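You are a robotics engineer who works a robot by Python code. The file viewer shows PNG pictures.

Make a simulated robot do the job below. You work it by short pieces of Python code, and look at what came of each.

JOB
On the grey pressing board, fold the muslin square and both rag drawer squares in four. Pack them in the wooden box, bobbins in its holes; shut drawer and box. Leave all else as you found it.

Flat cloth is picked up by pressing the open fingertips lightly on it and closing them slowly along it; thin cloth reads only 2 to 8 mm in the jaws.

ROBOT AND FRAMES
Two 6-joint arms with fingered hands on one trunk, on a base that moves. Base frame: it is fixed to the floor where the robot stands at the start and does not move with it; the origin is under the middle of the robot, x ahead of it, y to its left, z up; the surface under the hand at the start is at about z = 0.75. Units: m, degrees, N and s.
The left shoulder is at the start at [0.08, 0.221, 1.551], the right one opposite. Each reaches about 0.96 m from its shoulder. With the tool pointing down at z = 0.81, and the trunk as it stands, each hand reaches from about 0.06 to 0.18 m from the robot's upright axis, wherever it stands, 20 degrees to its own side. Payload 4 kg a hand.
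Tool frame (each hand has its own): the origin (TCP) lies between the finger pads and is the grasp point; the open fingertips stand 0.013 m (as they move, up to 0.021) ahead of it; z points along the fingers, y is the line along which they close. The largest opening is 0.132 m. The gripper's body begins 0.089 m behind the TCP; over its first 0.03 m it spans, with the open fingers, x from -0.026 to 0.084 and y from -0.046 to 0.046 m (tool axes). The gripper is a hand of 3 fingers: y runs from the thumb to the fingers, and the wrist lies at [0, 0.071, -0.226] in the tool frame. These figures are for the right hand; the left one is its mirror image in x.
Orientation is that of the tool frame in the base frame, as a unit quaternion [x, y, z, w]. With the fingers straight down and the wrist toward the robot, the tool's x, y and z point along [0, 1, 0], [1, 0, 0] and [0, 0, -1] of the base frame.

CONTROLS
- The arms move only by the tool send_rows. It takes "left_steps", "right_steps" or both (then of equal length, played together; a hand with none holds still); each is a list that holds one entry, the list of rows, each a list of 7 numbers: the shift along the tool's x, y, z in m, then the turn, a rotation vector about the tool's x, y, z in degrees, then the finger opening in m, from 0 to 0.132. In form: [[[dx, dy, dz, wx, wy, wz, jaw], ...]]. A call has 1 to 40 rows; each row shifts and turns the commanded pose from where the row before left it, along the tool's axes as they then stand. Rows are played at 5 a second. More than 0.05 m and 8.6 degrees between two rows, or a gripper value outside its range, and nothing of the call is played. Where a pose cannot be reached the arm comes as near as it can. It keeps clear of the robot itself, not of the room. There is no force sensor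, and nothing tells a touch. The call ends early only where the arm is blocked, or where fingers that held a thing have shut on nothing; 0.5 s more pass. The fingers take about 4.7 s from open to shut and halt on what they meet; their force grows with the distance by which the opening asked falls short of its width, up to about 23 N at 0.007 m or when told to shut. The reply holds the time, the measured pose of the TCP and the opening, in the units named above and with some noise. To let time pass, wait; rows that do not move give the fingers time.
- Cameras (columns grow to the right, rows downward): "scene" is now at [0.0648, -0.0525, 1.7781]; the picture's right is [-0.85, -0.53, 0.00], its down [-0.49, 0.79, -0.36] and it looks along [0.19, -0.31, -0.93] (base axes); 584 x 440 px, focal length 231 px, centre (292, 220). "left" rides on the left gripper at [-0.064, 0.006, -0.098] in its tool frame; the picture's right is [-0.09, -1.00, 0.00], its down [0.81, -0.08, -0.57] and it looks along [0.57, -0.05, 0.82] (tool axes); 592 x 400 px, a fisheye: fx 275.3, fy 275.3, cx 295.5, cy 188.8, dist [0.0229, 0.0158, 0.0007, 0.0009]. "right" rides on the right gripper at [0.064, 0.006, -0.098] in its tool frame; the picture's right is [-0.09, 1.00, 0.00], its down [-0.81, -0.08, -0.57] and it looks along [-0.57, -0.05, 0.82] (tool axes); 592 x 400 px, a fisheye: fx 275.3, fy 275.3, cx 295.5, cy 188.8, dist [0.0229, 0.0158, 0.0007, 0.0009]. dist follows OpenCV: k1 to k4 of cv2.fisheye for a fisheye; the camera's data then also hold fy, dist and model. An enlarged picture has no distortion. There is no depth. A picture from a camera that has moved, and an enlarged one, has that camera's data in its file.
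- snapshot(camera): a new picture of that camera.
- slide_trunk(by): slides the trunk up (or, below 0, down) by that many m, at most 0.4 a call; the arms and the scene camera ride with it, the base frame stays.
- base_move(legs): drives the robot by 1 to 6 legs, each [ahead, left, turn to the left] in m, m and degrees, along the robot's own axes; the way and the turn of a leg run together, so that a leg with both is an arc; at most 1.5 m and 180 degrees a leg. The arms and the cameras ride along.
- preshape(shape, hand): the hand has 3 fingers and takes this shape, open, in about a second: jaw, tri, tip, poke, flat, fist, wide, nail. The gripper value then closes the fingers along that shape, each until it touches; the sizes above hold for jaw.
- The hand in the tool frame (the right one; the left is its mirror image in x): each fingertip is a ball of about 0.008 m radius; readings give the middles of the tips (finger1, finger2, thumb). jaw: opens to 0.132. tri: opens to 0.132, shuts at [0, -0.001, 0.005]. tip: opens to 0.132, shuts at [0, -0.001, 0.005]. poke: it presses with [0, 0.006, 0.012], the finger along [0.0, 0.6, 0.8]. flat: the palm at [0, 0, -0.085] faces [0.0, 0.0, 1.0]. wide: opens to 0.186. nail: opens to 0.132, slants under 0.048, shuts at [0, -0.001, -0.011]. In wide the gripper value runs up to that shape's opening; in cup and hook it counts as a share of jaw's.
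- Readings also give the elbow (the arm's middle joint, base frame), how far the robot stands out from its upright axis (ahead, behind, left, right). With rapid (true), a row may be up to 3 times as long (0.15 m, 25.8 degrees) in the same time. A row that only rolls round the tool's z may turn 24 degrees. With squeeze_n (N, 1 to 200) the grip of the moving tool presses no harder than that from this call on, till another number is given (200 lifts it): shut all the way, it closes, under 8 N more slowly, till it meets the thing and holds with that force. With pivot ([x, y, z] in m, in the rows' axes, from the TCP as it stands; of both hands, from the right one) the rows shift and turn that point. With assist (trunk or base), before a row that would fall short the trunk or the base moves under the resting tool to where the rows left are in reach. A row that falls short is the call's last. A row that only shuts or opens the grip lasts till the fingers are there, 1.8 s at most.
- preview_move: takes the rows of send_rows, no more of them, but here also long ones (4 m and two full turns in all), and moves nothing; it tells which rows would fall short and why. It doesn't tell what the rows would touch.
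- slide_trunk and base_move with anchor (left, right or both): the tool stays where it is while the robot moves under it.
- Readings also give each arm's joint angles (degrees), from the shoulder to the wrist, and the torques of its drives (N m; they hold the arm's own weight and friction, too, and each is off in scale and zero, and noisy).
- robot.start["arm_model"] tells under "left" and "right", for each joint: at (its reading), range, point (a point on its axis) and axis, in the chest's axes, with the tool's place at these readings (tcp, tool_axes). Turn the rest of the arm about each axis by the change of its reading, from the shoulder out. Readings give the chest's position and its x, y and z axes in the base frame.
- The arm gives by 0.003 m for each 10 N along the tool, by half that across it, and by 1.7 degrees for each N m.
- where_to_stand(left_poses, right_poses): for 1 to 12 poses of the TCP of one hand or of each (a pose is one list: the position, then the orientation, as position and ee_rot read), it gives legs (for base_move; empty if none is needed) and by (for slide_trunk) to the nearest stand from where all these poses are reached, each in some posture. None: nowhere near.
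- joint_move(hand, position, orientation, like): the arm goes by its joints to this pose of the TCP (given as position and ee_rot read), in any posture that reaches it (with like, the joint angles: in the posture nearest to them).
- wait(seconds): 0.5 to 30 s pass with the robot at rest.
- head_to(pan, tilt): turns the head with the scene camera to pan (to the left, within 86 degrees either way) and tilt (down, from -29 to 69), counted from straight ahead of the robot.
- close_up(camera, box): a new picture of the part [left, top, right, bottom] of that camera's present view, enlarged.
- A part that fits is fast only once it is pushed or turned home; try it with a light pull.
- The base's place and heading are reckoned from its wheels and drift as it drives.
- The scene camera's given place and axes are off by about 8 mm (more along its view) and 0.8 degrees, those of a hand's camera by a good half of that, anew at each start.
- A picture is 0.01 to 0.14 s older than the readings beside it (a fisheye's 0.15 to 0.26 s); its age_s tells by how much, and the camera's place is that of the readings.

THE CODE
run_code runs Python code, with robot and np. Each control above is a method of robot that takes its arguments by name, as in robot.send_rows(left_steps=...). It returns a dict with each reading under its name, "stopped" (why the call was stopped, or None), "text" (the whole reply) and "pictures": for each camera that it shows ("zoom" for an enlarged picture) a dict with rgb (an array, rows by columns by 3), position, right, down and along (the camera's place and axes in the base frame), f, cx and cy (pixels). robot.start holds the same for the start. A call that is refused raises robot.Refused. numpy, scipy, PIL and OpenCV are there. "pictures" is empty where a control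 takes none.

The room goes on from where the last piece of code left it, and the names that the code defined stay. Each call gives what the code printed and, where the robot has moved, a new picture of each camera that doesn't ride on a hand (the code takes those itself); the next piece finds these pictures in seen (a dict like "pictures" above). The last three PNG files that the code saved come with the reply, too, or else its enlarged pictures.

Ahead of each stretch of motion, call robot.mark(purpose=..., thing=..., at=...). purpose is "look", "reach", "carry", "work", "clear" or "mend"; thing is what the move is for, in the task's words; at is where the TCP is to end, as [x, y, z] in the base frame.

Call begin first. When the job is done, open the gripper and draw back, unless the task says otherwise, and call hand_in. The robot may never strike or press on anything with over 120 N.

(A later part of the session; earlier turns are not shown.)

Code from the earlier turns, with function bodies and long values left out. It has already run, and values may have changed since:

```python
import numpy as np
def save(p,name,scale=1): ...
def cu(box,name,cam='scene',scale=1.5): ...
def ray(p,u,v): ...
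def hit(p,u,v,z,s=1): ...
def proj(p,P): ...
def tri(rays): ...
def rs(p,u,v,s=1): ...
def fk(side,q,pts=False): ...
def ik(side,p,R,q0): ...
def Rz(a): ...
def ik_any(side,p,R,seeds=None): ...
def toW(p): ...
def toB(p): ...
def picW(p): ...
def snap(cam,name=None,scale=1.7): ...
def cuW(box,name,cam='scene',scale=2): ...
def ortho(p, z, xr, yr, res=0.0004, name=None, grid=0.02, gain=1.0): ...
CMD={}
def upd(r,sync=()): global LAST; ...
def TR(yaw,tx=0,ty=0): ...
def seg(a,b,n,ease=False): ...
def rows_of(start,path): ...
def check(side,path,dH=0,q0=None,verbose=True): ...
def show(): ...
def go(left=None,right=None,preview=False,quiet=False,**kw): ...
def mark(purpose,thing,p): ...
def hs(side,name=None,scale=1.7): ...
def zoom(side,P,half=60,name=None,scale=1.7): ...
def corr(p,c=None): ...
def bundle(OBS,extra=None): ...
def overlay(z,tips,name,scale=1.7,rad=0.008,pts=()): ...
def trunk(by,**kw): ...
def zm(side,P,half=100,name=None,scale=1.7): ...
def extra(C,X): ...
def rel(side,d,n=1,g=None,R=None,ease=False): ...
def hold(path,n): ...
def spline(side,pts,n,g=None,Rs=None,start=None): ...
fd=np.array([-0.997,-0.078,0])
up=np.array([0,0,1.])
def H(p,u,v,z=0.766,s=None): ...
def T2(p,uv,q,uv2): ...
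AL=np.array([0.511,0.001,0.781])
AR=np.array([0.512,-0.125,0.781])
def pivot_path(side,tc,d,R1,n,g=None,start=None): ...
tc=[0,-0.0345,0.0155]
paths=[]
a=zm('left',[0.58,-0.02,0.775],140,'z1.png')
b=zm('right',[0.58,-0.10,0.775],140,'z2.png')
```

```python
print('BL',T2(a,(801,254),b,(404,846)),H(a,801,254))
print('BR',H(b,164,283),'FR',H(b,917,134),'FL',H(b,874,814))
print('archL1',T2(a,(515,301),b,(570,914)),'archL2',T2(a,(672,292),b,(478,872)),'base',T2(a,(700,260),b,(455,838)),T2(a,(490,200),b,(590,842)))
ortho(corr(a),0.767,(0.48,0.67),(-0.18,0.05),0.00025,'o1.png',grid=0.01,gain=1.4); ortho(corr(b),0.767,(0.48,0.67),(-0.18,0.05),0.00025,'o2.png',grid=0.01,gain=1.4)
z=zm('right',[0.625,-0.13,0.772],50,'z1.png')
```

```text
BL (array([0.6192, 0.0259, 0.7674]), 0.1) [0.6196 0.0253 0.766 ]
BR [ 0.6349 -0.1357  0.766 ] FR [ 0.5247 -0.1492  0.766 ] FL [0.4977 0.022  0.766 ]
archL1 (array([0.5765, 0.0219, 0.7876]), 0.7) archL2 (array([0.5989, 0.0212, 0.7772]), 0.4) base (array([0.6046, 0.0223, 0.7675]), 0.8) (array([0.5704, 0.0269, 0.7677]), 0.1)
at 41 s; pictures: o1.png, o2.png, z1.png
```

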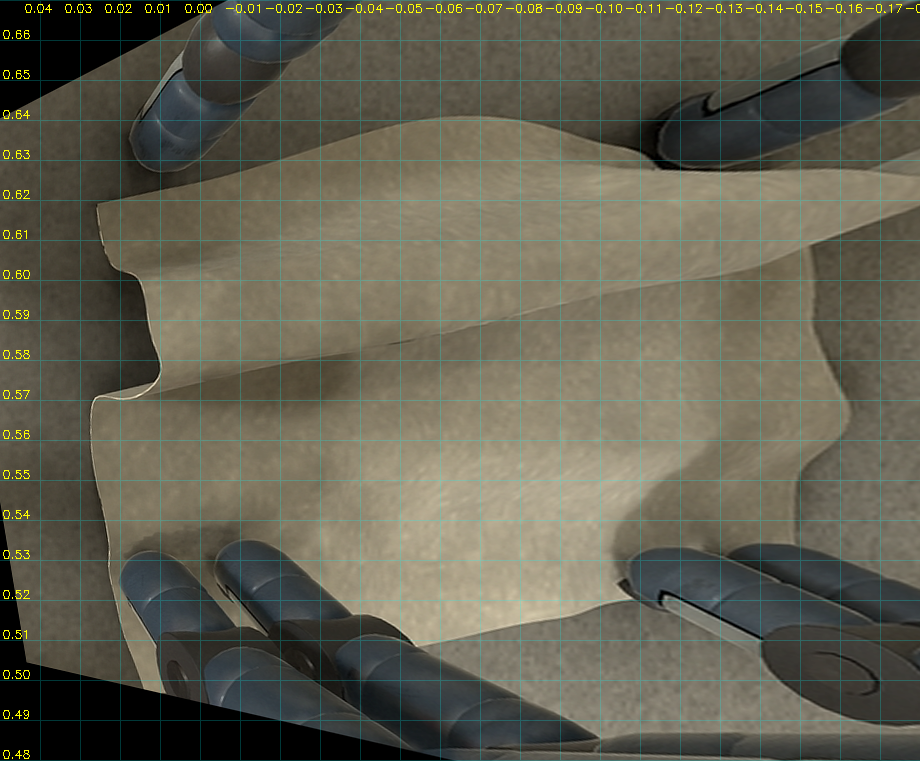

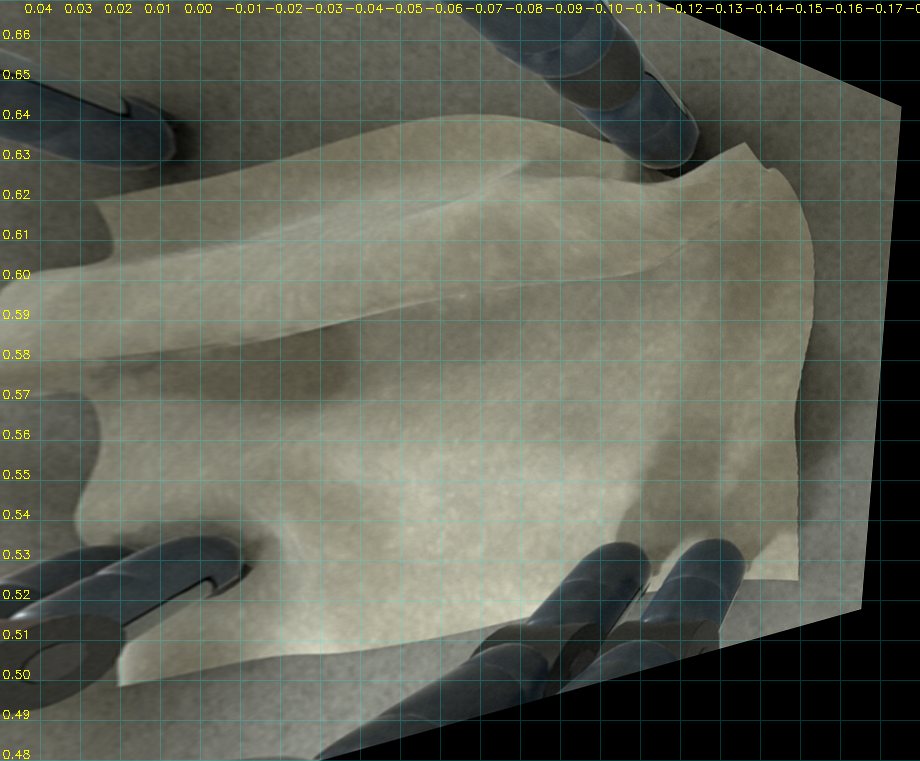

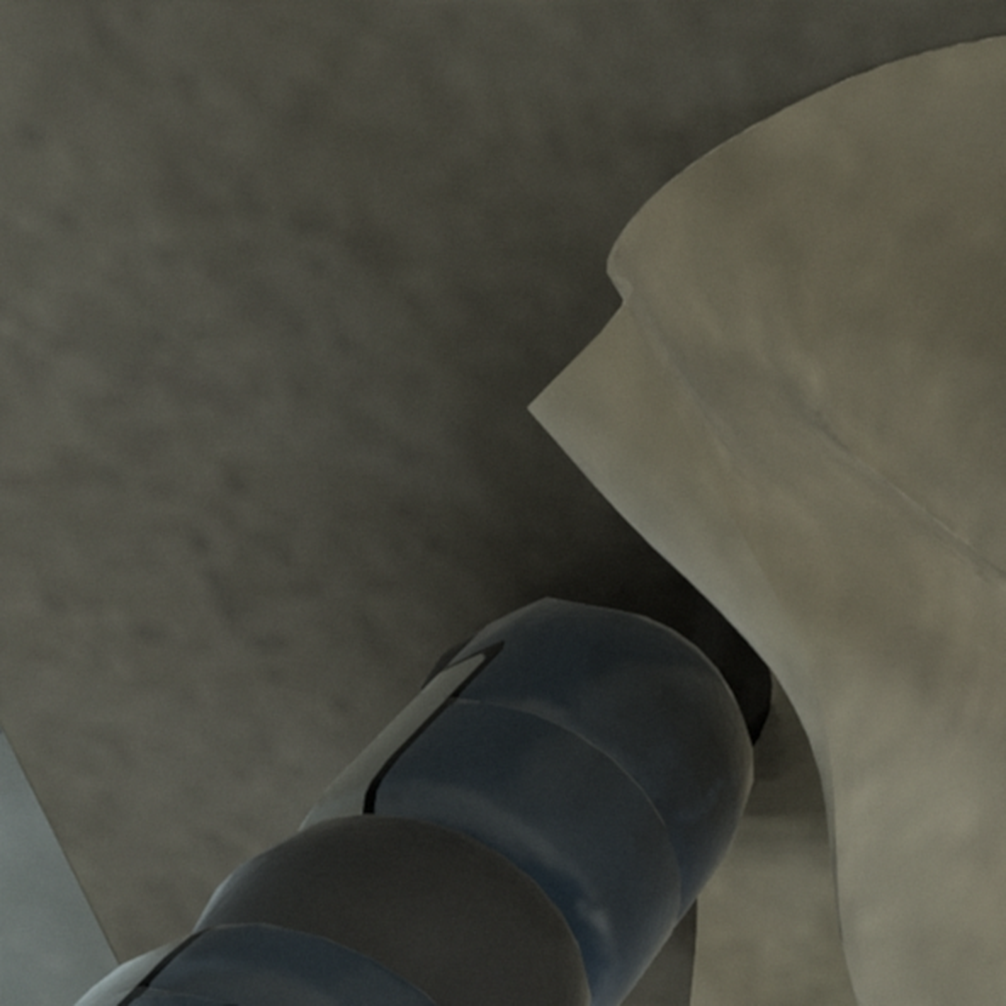

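```python
def tcp_for_thumb(P,R,g,zt):
    p=np.array([P[0],P[1],0.])-R@np.array([0,-(g/2+0.010),0.0155]); p[2]=zt; return p
RL=TR(-176,-6,0); RR_=TR(181,0,0)
gl,gr=0.062,0.072
AL=tcp_for_thumb([0.612,0.011],RL,gl,0.7795); AR=tcp_for_thumb([0.631,-0.086],RR_,gr,0.779)
print(AL,AR,RL[:,2])
Lp=rel('left',[0,0,0.010],2); Rp=rel('right',[0.002,0,0.010],2)
Lp+=seg(Lp[-1],(AL+[0.003,0,0.011],RL,gl),6); Rp+=seg(Rp[-1],(AR+[0.006,0,0.011],RR_,gr),6)
Lp+=seg(Lp[-1],(AL,RL,gl),3); Rp+=seg(Rp[-1],(AR,RR_,gr),3)
rr=go(Lp+seg(Lp[-1],(AL-fd*0.012,RL,gl+.024),3),Rp+seg(Rp[-1],(AR-fd*0.012,RR_,gr+.024),3),preview=True)
```

```text
[0.5711 0.0098 0.7795] [ 0.585  -0.0868  0.779 ] [ 0.     -0.1045 -0.9945]
every row is in reach
left fingertips at the last pose, as now bent (base frame): [[0.501, -0.388, 0.773], [0.5, -0.412, 0.776], [0.604, -0.409, 0.775]]
right fingertips at the last pose, as now bent (base frame): [[0.497, -0.507, 0.773], [0.5, -0.484, 0.773], [0.602, -0.51, 0.774]]
at 41 s; pictures: scene
```

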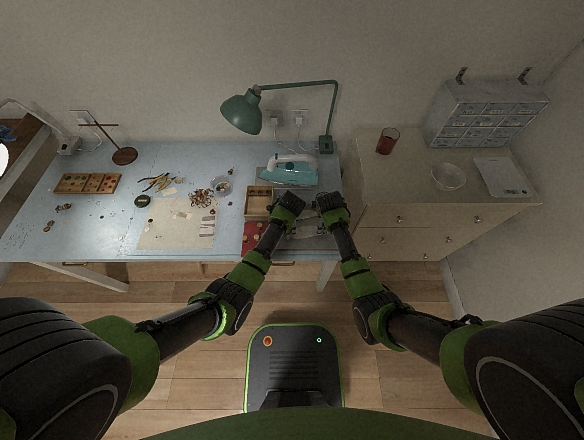

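```python
RL=TR(-176,-8,1.3)
AL=tcp_for_thumb([0.612,0.008],RL,gl,0.7795); AR=tcp_for_thumb([0.631,-0.089],RR_,gr,0.779)
Lp=rel('left',[0,0,0.010],2); Rp=rel('right',[0.002,0,0.010],2)
Lp+=seg(Lp[-1],(AL+[0.003,0,0.011],RL,gl),6); Rp+=seg(Rp[-1],(AR+[0.006,0,0.011],RR_,gr),6)
Lp+=seg(Lp[-1],(AL,RL,gl),3); Rp+=seg(Rp[-1],(AR,RR_,gr),3)
mark('mend','muslin square',AR)
go(hold(Lp,1),hold(Rp,1))
a=zm('left',[0.58,-0.02,0.775],140,'z1.png'); b=zm('right',[0.59,-0.10,0.775],140,'z2.png')
```

```text
t 43.5
left p [0.5722 0.0082 0.7818] d(mm) [0.7 0.9 2.3] rot [-0.1 -0.4 -0.1] g 0.0616 tips [[-0.0123, 0.0396, 0.005], [0.0117, 0.0391, 0.0054], [0.0008, -0.0399, 0.0041]]
right p [ 0.5854 -0.0893  0.7803] d(mm) [0.4 0.5 1.3] rot [0.1 0.1 0. ] g 0.0703 tips [[0.0116, 0.0433, 0.0052], [-0.0119, 0.0428, 0.0048], [-0.0003, -0.0452, 0.0039]]
at 44 s; pictures: scene, z1.png, z2.png
```

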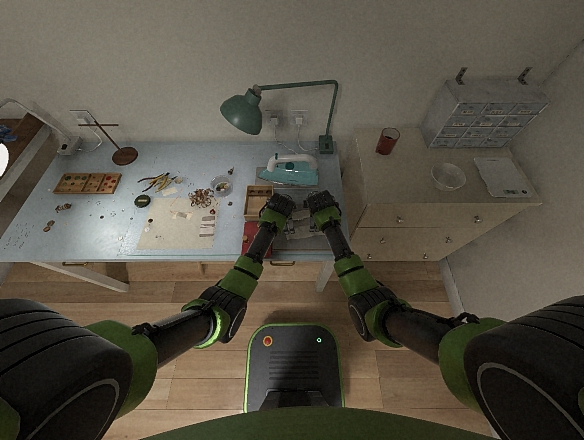

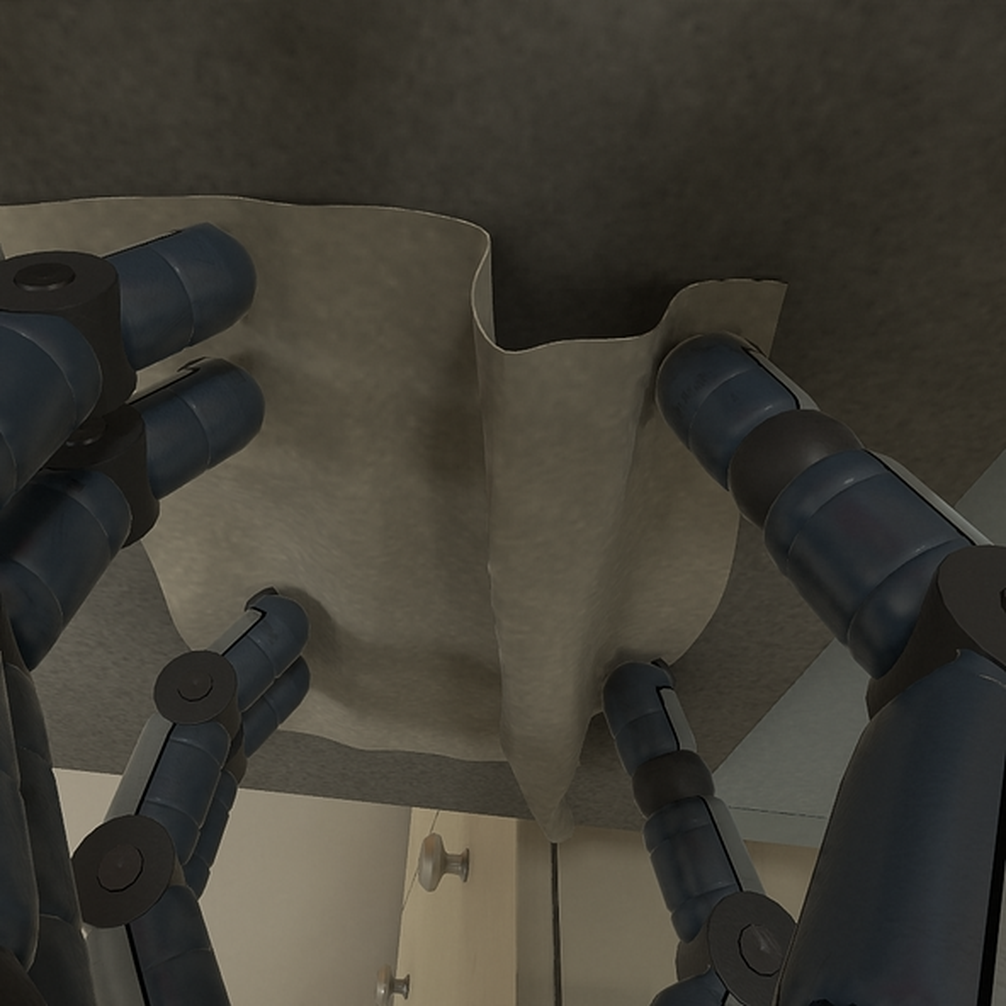

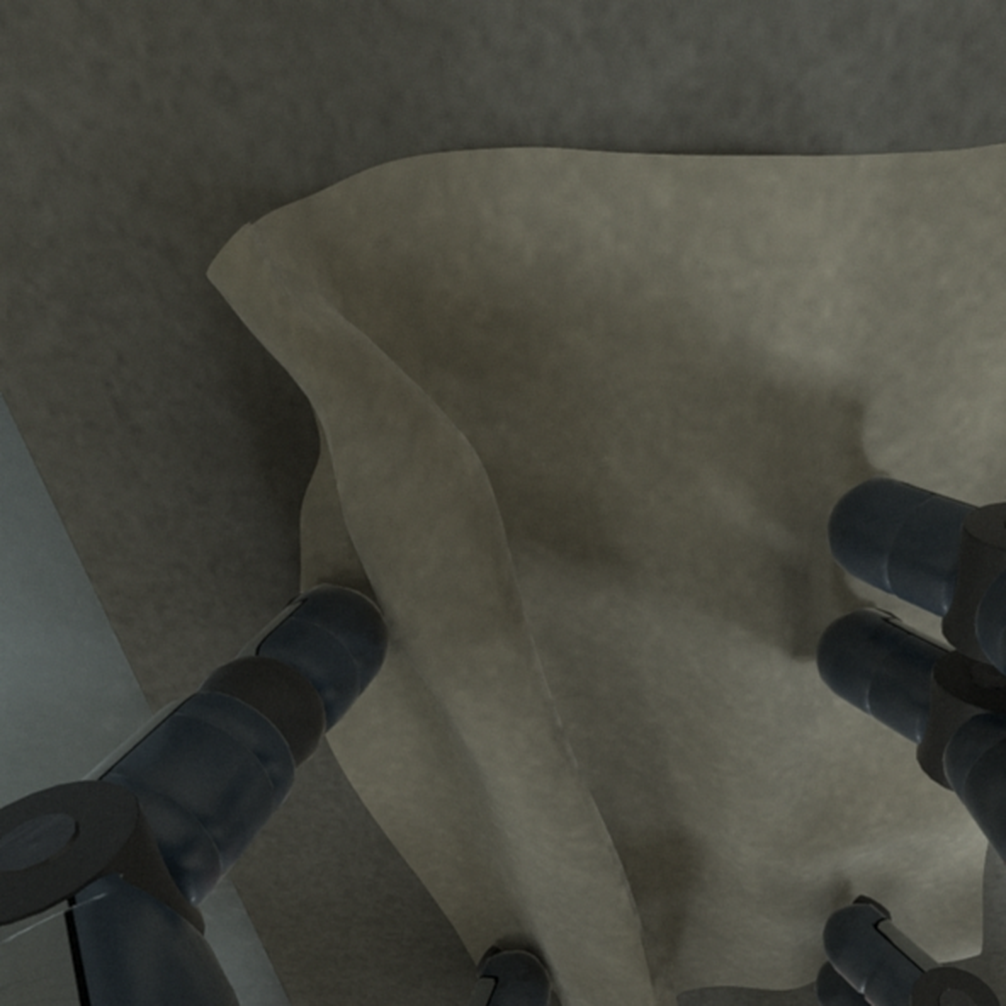

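```python
go(hold(rel('left',fd*0.0135-up*0.0004,7,g=gl+0.027),1),hold(rel('right',fd*0.0135-up*0.0006,7,g=gr+0.027),1))
a=zm('left',[0.57,-0.02,0.775],150,'z1.png'); b=zm('right',[0.57,-0.10,0.775],150,'z2.png')
```

```text
t 45.7
left p [0.5595 0.007  0.7817] d(mm) [1.5 0.8 2.6] rot [-0.1 -0.6 -0.1] g 0.0759 tips [[-0.0126, 0.0424, 0.0051], [0.0117, 0.0438, 0.0049], [-0.0002, -0.0485, 0.0045]]
right p [ 0.5707 -0.0897  0.781 ] d(mm) [-0.9  1.1  2.6] rot [0.1 0.5 0. ] g 0.068 tips [[0.0117, 0.0481, 0.006], [-0.0124, 0.0468, 0.006], [0.0, -0.0349, 0.0043]]
at 46 s; pictures: scene, z1.png, z2.png
```

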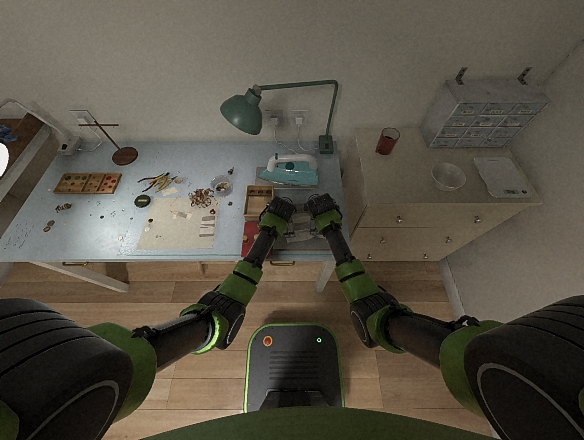

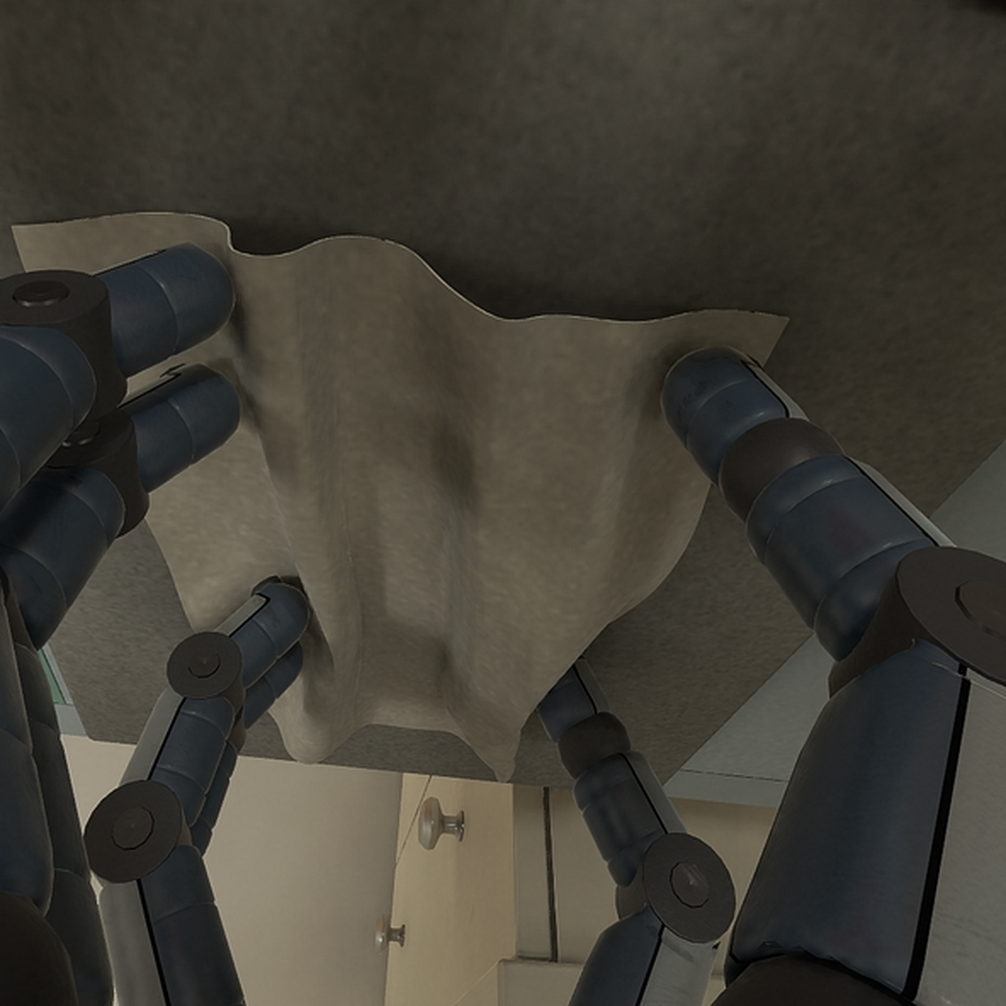

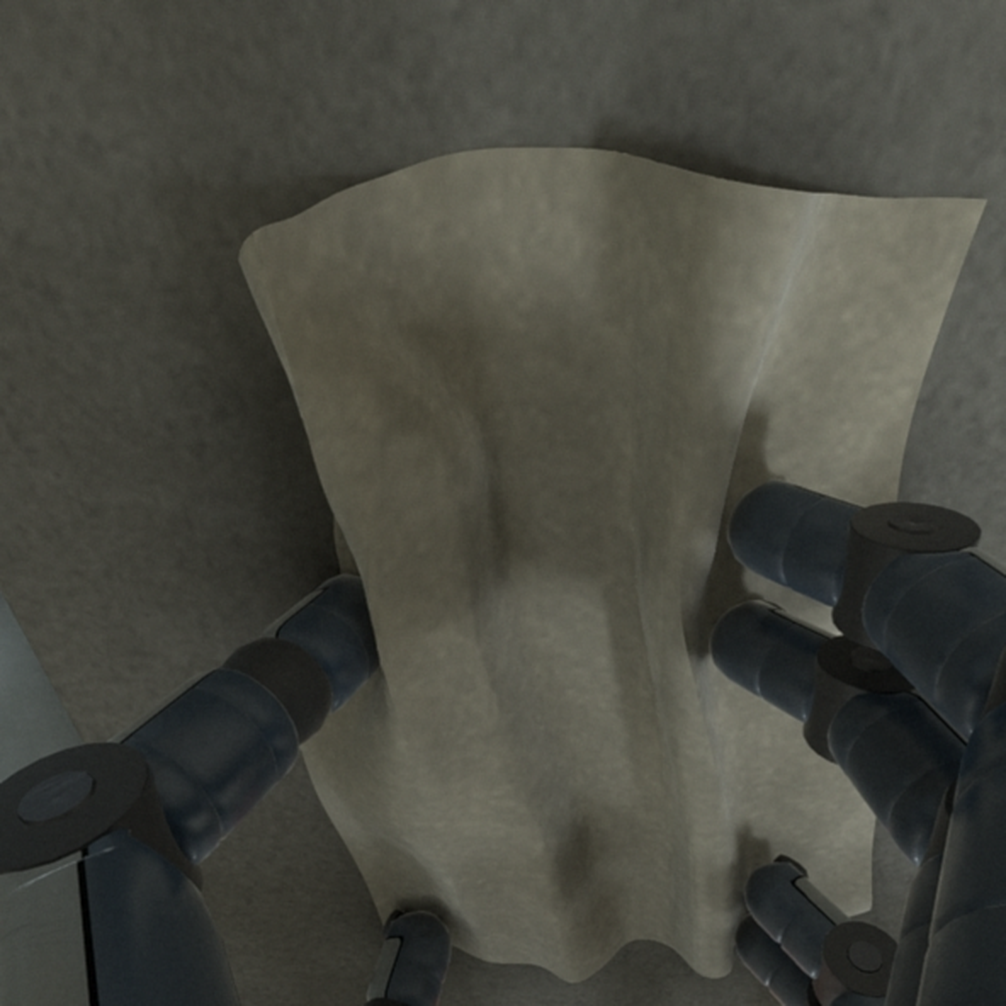

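```python
r=robot.wait(seconds=0.5); upd(r); show(); print(r['text'])
a=zm('left',[0.57,-0.02,0.775],150,'z1.png'); b=zm('right',[0.57,-0.10,0.775],150,'z2.png')
```

```text
left p [0.5588 0.0069 0.7815] d(mm) [0.8 0.7 2.4] rot [-0.1 -0.6 -0. ] g 0.0734 tips [[-0.0125, 0.042, 0.0051], [0.0109, 0.0428, 0.0046], [-0.0002, -0.0485, 0.0045]]
right p [ 0.5713 -0.0903  0.7804] d(mm) [-0.3  0.5  2. ] rot [0.2 0.4 0. ] g 0.0571 tips [[0.0123, 0.0397, 0.0055], [-0.0129, 0.0393, 0.0047], [0.0006, -0.0336, 0.0028]]
t: 46.8
left_position: [0.5273, -0.4049, 0.7815]
left_ee_rot: [-0.673, 0.737, -0.039, -0.059]
left_grip_width: 0.0734
left_shape: jaw
left_fingertips: [[-0.0125, 0.042, 0.0051], [0.0109, 0.0428, 0.0046], [-0.0002, -0.0485, 0.0045]]
left_joint angles: [-24.3, 10.2, 0.0, 80.8, -14.4, -53.9, -144.3]
left_joint torques: [-0.05, 10.14, -0.17, 2.93, -0.03, -0.08, -0.06]
left_elbow: [0.178, -0.179, 1.039]
right_position: [0.5241, -0.5029, 0.7804]
right_ee_rot: [-0.655, 0.756, 0.004, -0.001]
right_grip_width: 0.0571
right_shape: jaw
right_fingertips: [[0.0123, 0.0397, 0.0055], [-0.0129, 0.0393, 0.0047], [0.0006, -0.0336, 0.0028]]
right_joint angles: [-17.6, 8.9, 0.0, 82.5, -12.9, -53.6, -159.2]
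right_joint torques: [0.9, 9.81, 0.11, 5.95, -0.33, 0.87, -0.09]
right_elbow: [0.115, -0.543, 1.037]
trunk travel left (down, up): [-0.653, 0.187]
robot x, y, heading: [-0.0255, -0.3229, -9.2]
stands out: [0.64, 0.29, 0.32, 0.31]
chest position: [-0.0217, -0.3268, 1.4011]
chest axes: [[0.9872, -0.1595, -0.0009], [0.1595, 0.9872, 0.0], [0.0009, -0.0002, 1.0]]
head pan, tilt: [0.0, 62.1]
at 47 s; pictures: scene, z1.png, z2.png
```

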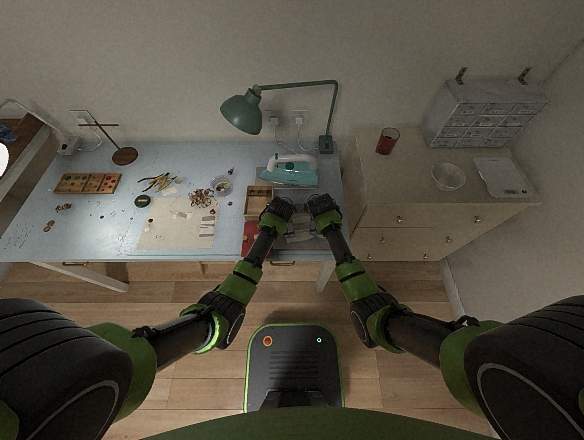

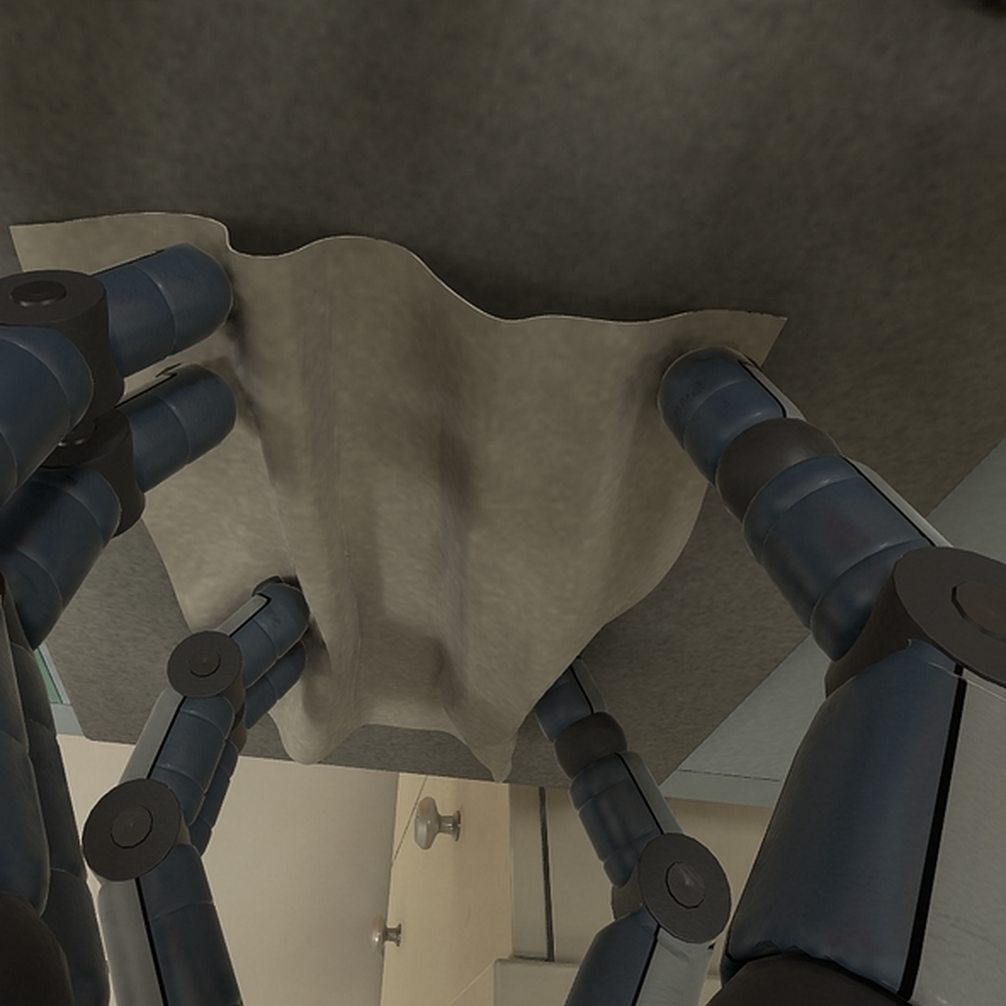

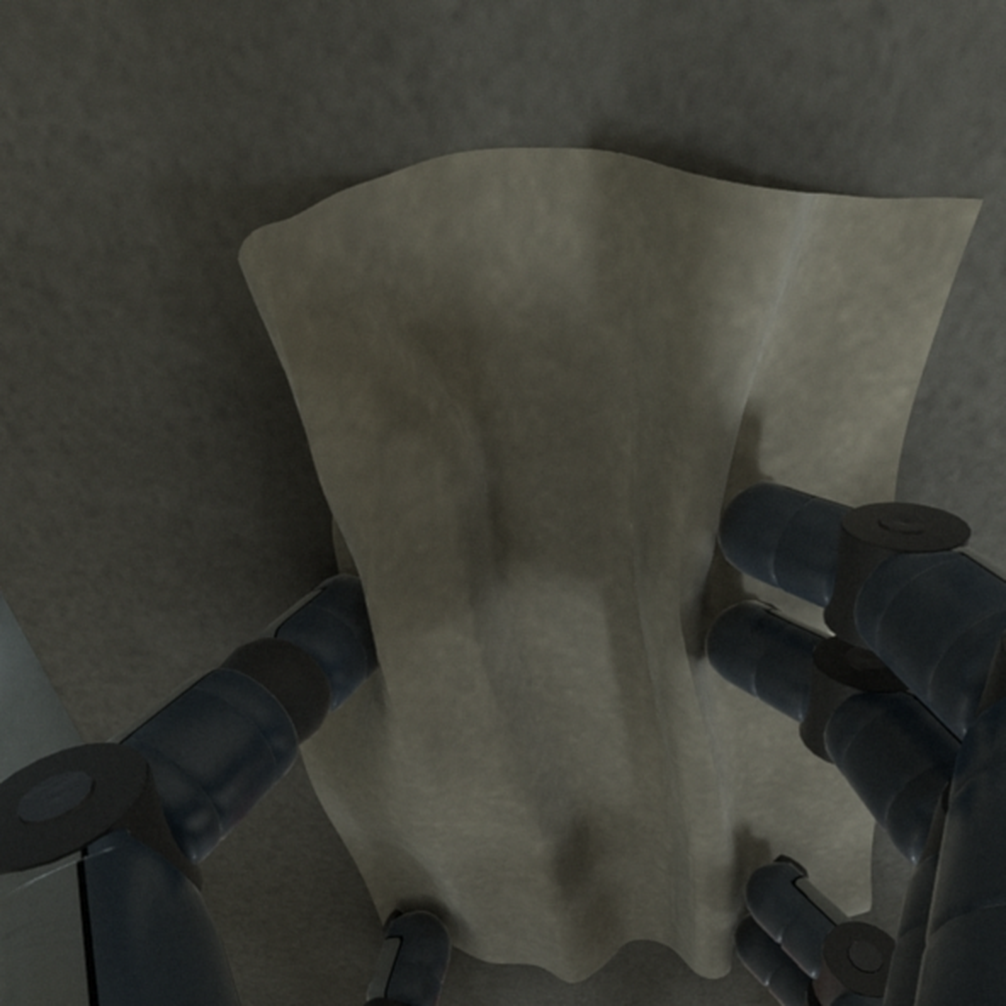

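```python
def stretch(side,n,lift):
    c=CMD[side]; out=[(c[0]-up*0.00008*(i+1)+up*0.0005,c[1],0.132) for i in range(n)]
    return out+seg(out[-1],(c[0]+np.array(lift),c[1],0.132),3)
Lp=stretch('left',5,[0,0,0.028]); Rp=stretch('right',9,[0,0,0.028])
Lp=Lp+seg(Lp[-1],([0.566,0.012,0.835],TR(-174),0.09),8); Rp=Rp+seg(Rp[-1],([0.575,-0.125,0.835],TR(182),0.10),4)
go(Lp,Rp)
a=zm('left',[0.57,-0.04,0.77],130,'z1.png'); b=zm('right',[0.57,-0.08,0.77],130,'z2.png'); c=zoom('scene',[0.56,-0.05,0.76],36,'z3.png',2)
```

```text
t 51.2
left p [0.5655 0.0128 0.8344] d(mm) [-0.5  0.8 -0.6] rot [-0.1 -0.3  0.1] g 0.0893 tips [[-0.0116, 0.0517, 0.0052], [0.0112, 0.0537, 0.0049], [-0.0009, -0.0529, 0.0043]]
right p [ 0.575  -0.125   0.8335] d(mm) [-0.   0.  -1.5] rot [0.2 0.1 0.1] g 0.1033 tips [[0.0116, 0.0586, 0.005], [-0.0124, 0.0586, 0.0049], [-0.0009, -0.06, 0.0053]]
at 51 s; pictures: scene, z1.png, z2.png, z3.png
```

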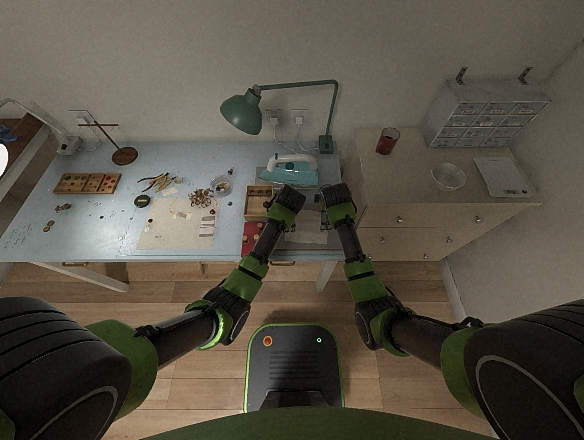

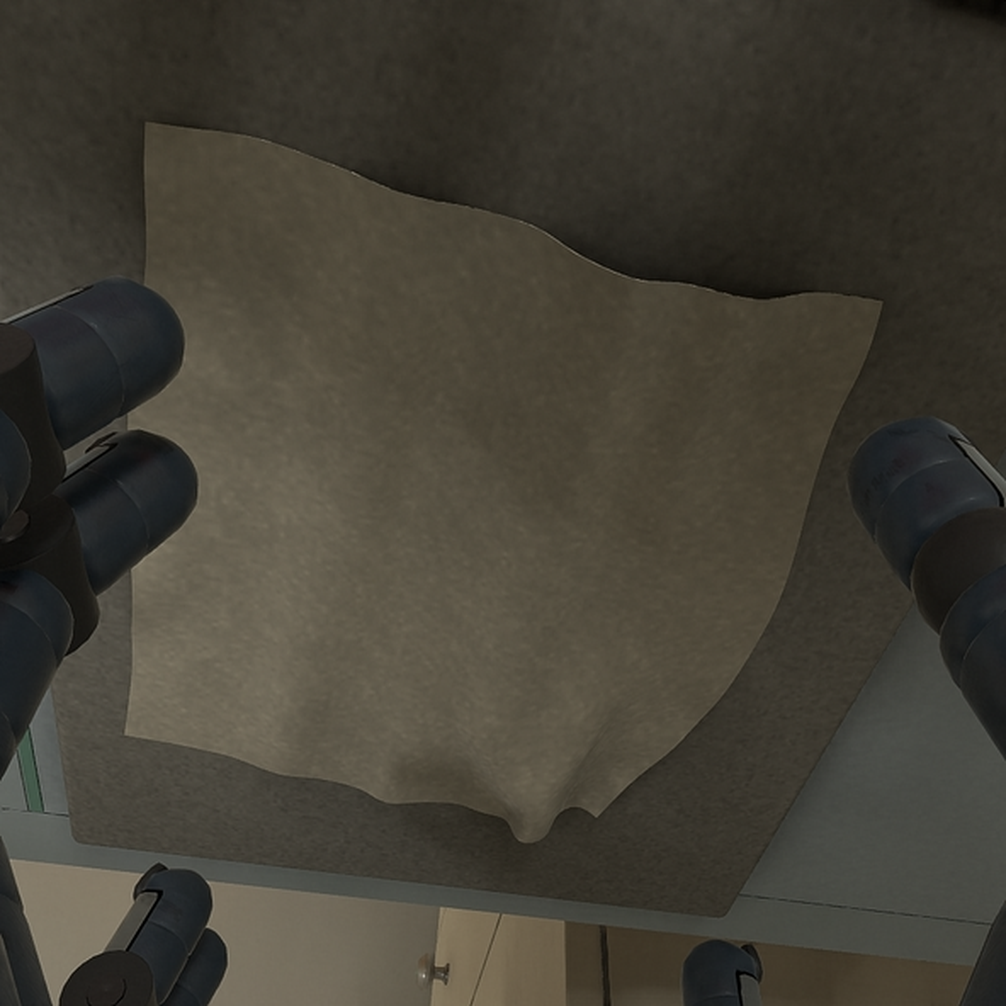

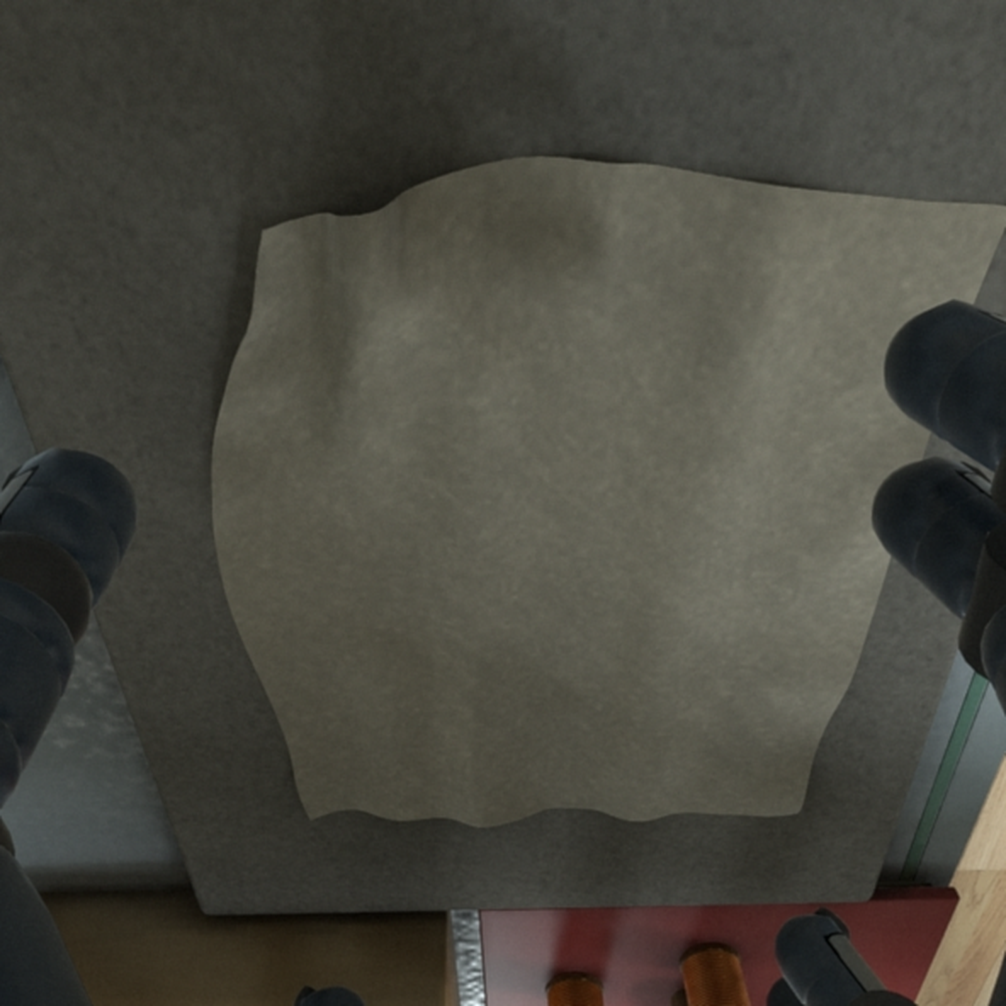

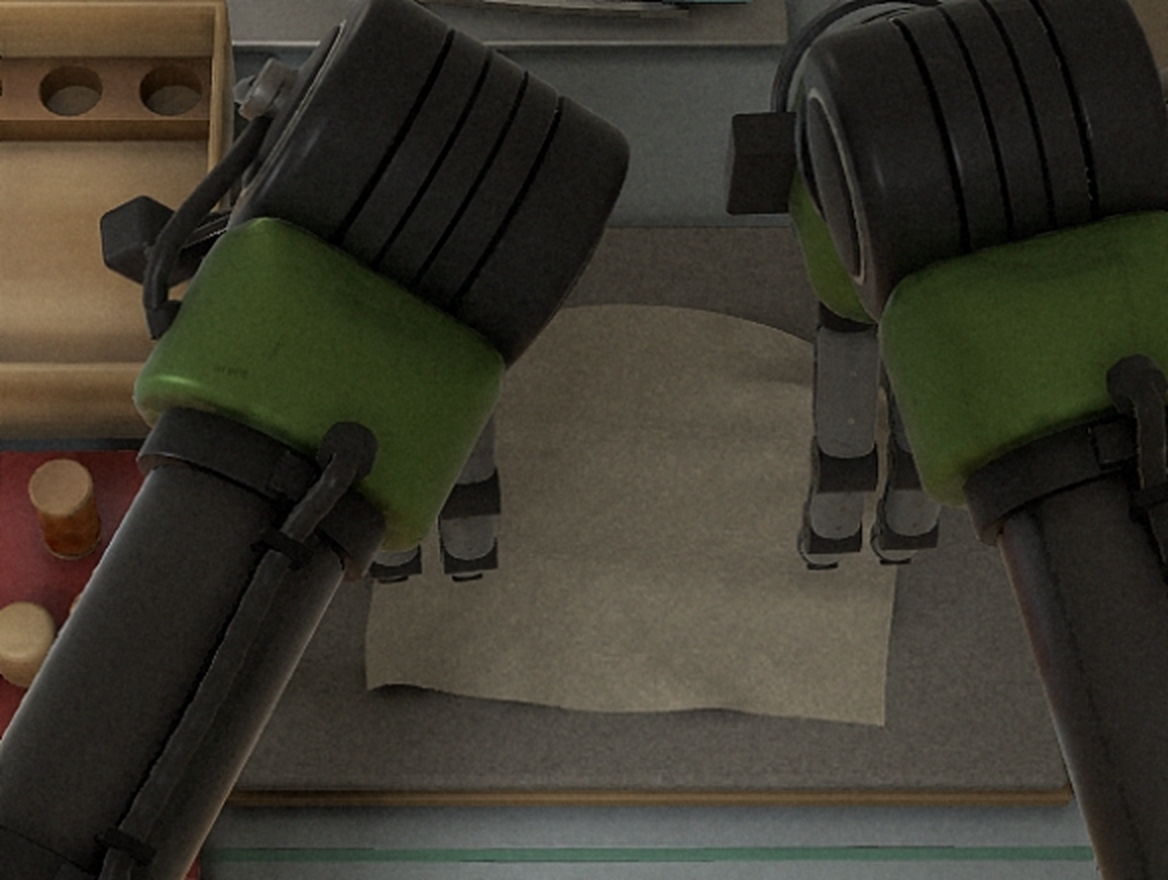

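```python
print('FL',T2(a,(145,122),b,(801,813)),H(a,145,122),H(c,367,690))
print('BL',T2(a,(883,301),b,(310,819)),H(a,883,301))
print('FR',H(a,125,735),H(c,885,725))
print('BR',T2(a,(597,818),b,(262,230)),H(b,262,230))
ortho(corr(a),0.766,(0.45,0.68),(-0.18,0.05),0.00025,'o1.png',grid=0.01,gain=1.5); ortho(corr(b),0.766,(0.45,0.68),(-0.18,0.05),0.00025,'o2.png',grid=0.01,gain=1.5)
```

```text
FL (array([0.4944, 0.0278, 0.7673]), 0.4) [0.4935 0.0273 0.766 ] [0.494  0.0278 0.766 ]
BL (array([0.634 , 0.0219, 0.7678]), 0.7) [0.634  0.0214 0.766 ]
FR [ 0.4797 -0.1406  0.766 ] [ 0.4798 -0.14    0.766 ]
BR (array([ 0.6155, -0.1447,  0.7716]), 0.4) [ 0.6173 -0.1431  0.766 ]
at 51 s; pictures: o1.png, o2.png
```

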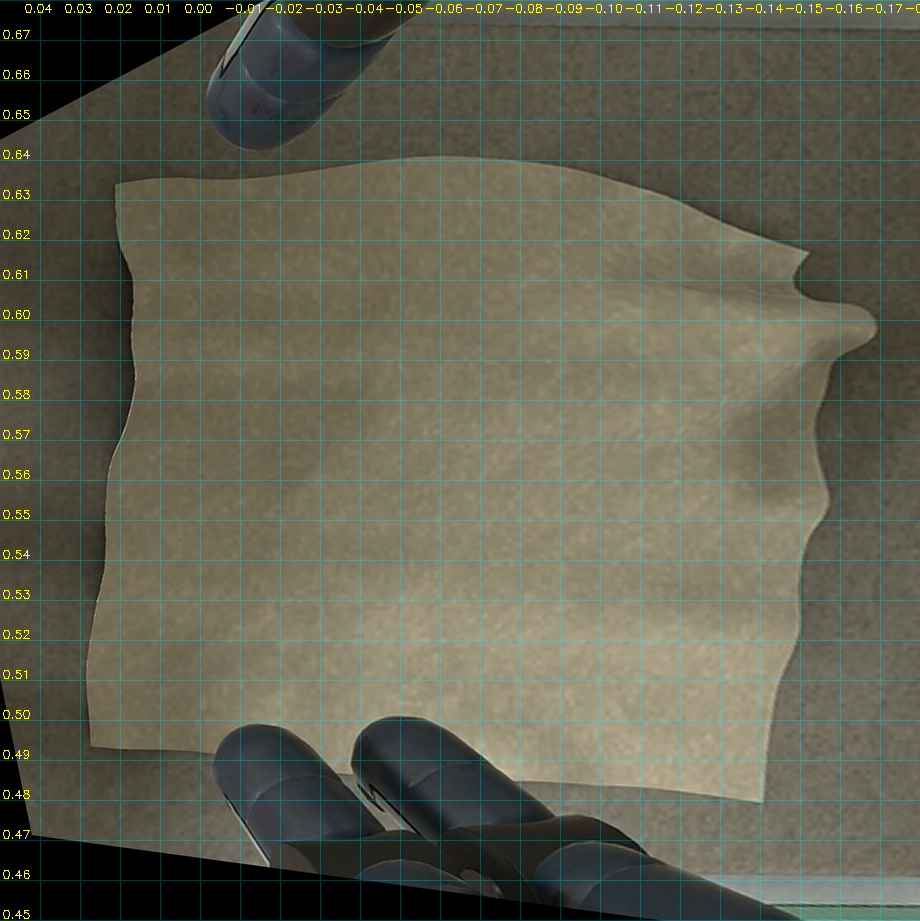

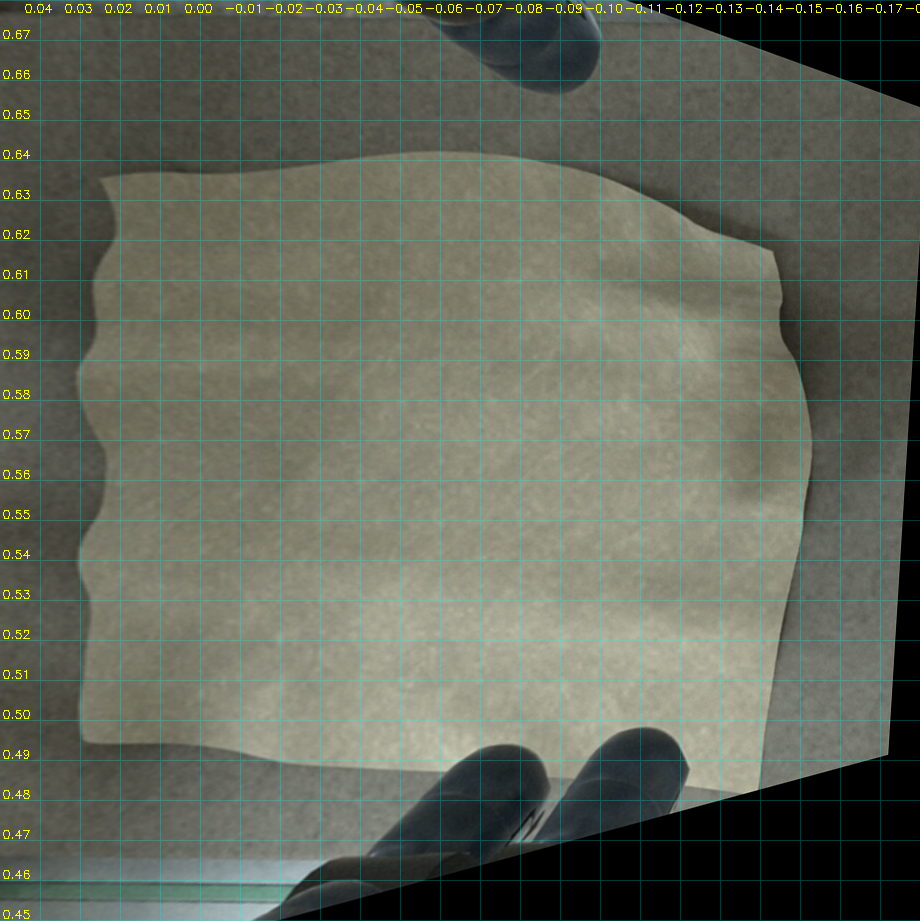

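```python
AL=np.array([0.5655,0.002,0.779]); AR=np.array([0.558,-0.128,0.779])
mark('reach','muslin square',AR)
RL=TR(-184); RR_=TR(176)
Lp=seg(CMD['left'],(AL+up*0.012,RL,0.03),13)+seg((AL+up*0.012,RL,0.03),(AL+up*0.0,RL,0.03),3)
Rp=seg(CMD['right'],(AR+up*0.012,RR_,0.03),13)+seg((AR+up*0.012,RR_,0.03),(AR+up*0.0,RR_,0.03),3)
go(Lp,Rp)
a=zm('left',[0.565,-0.0,0.77],110,'z1.png'); b=zm('right',[0.56,-0.12,0.77],110,'z2.png')
```

```text
t 55.1
left p [0.5657 0.0025 0.7808] d(mm) [0.2 0.5 1.8] rot [ 0.1 -0.2  0.2] g 0.0288 tips [[-0.012, 0.0224, 0.0045], [0.0122, 0.022, 0.005], [-0.0001, -0.0215, 0.0034]]
right p [ 0.5577 -0.128   0.7806] d(mm) [-0.3  0.   1.6] rot [0.3 0.  0.2] g 0.0297 tips [[0.0118, 0.0215, 0.0046], [-0.0127, 0.022, 0.0051], [-0.0002, -0.0233, 0.0042]]
at 55 s; pictures: scene, z1.png, z2.png
```

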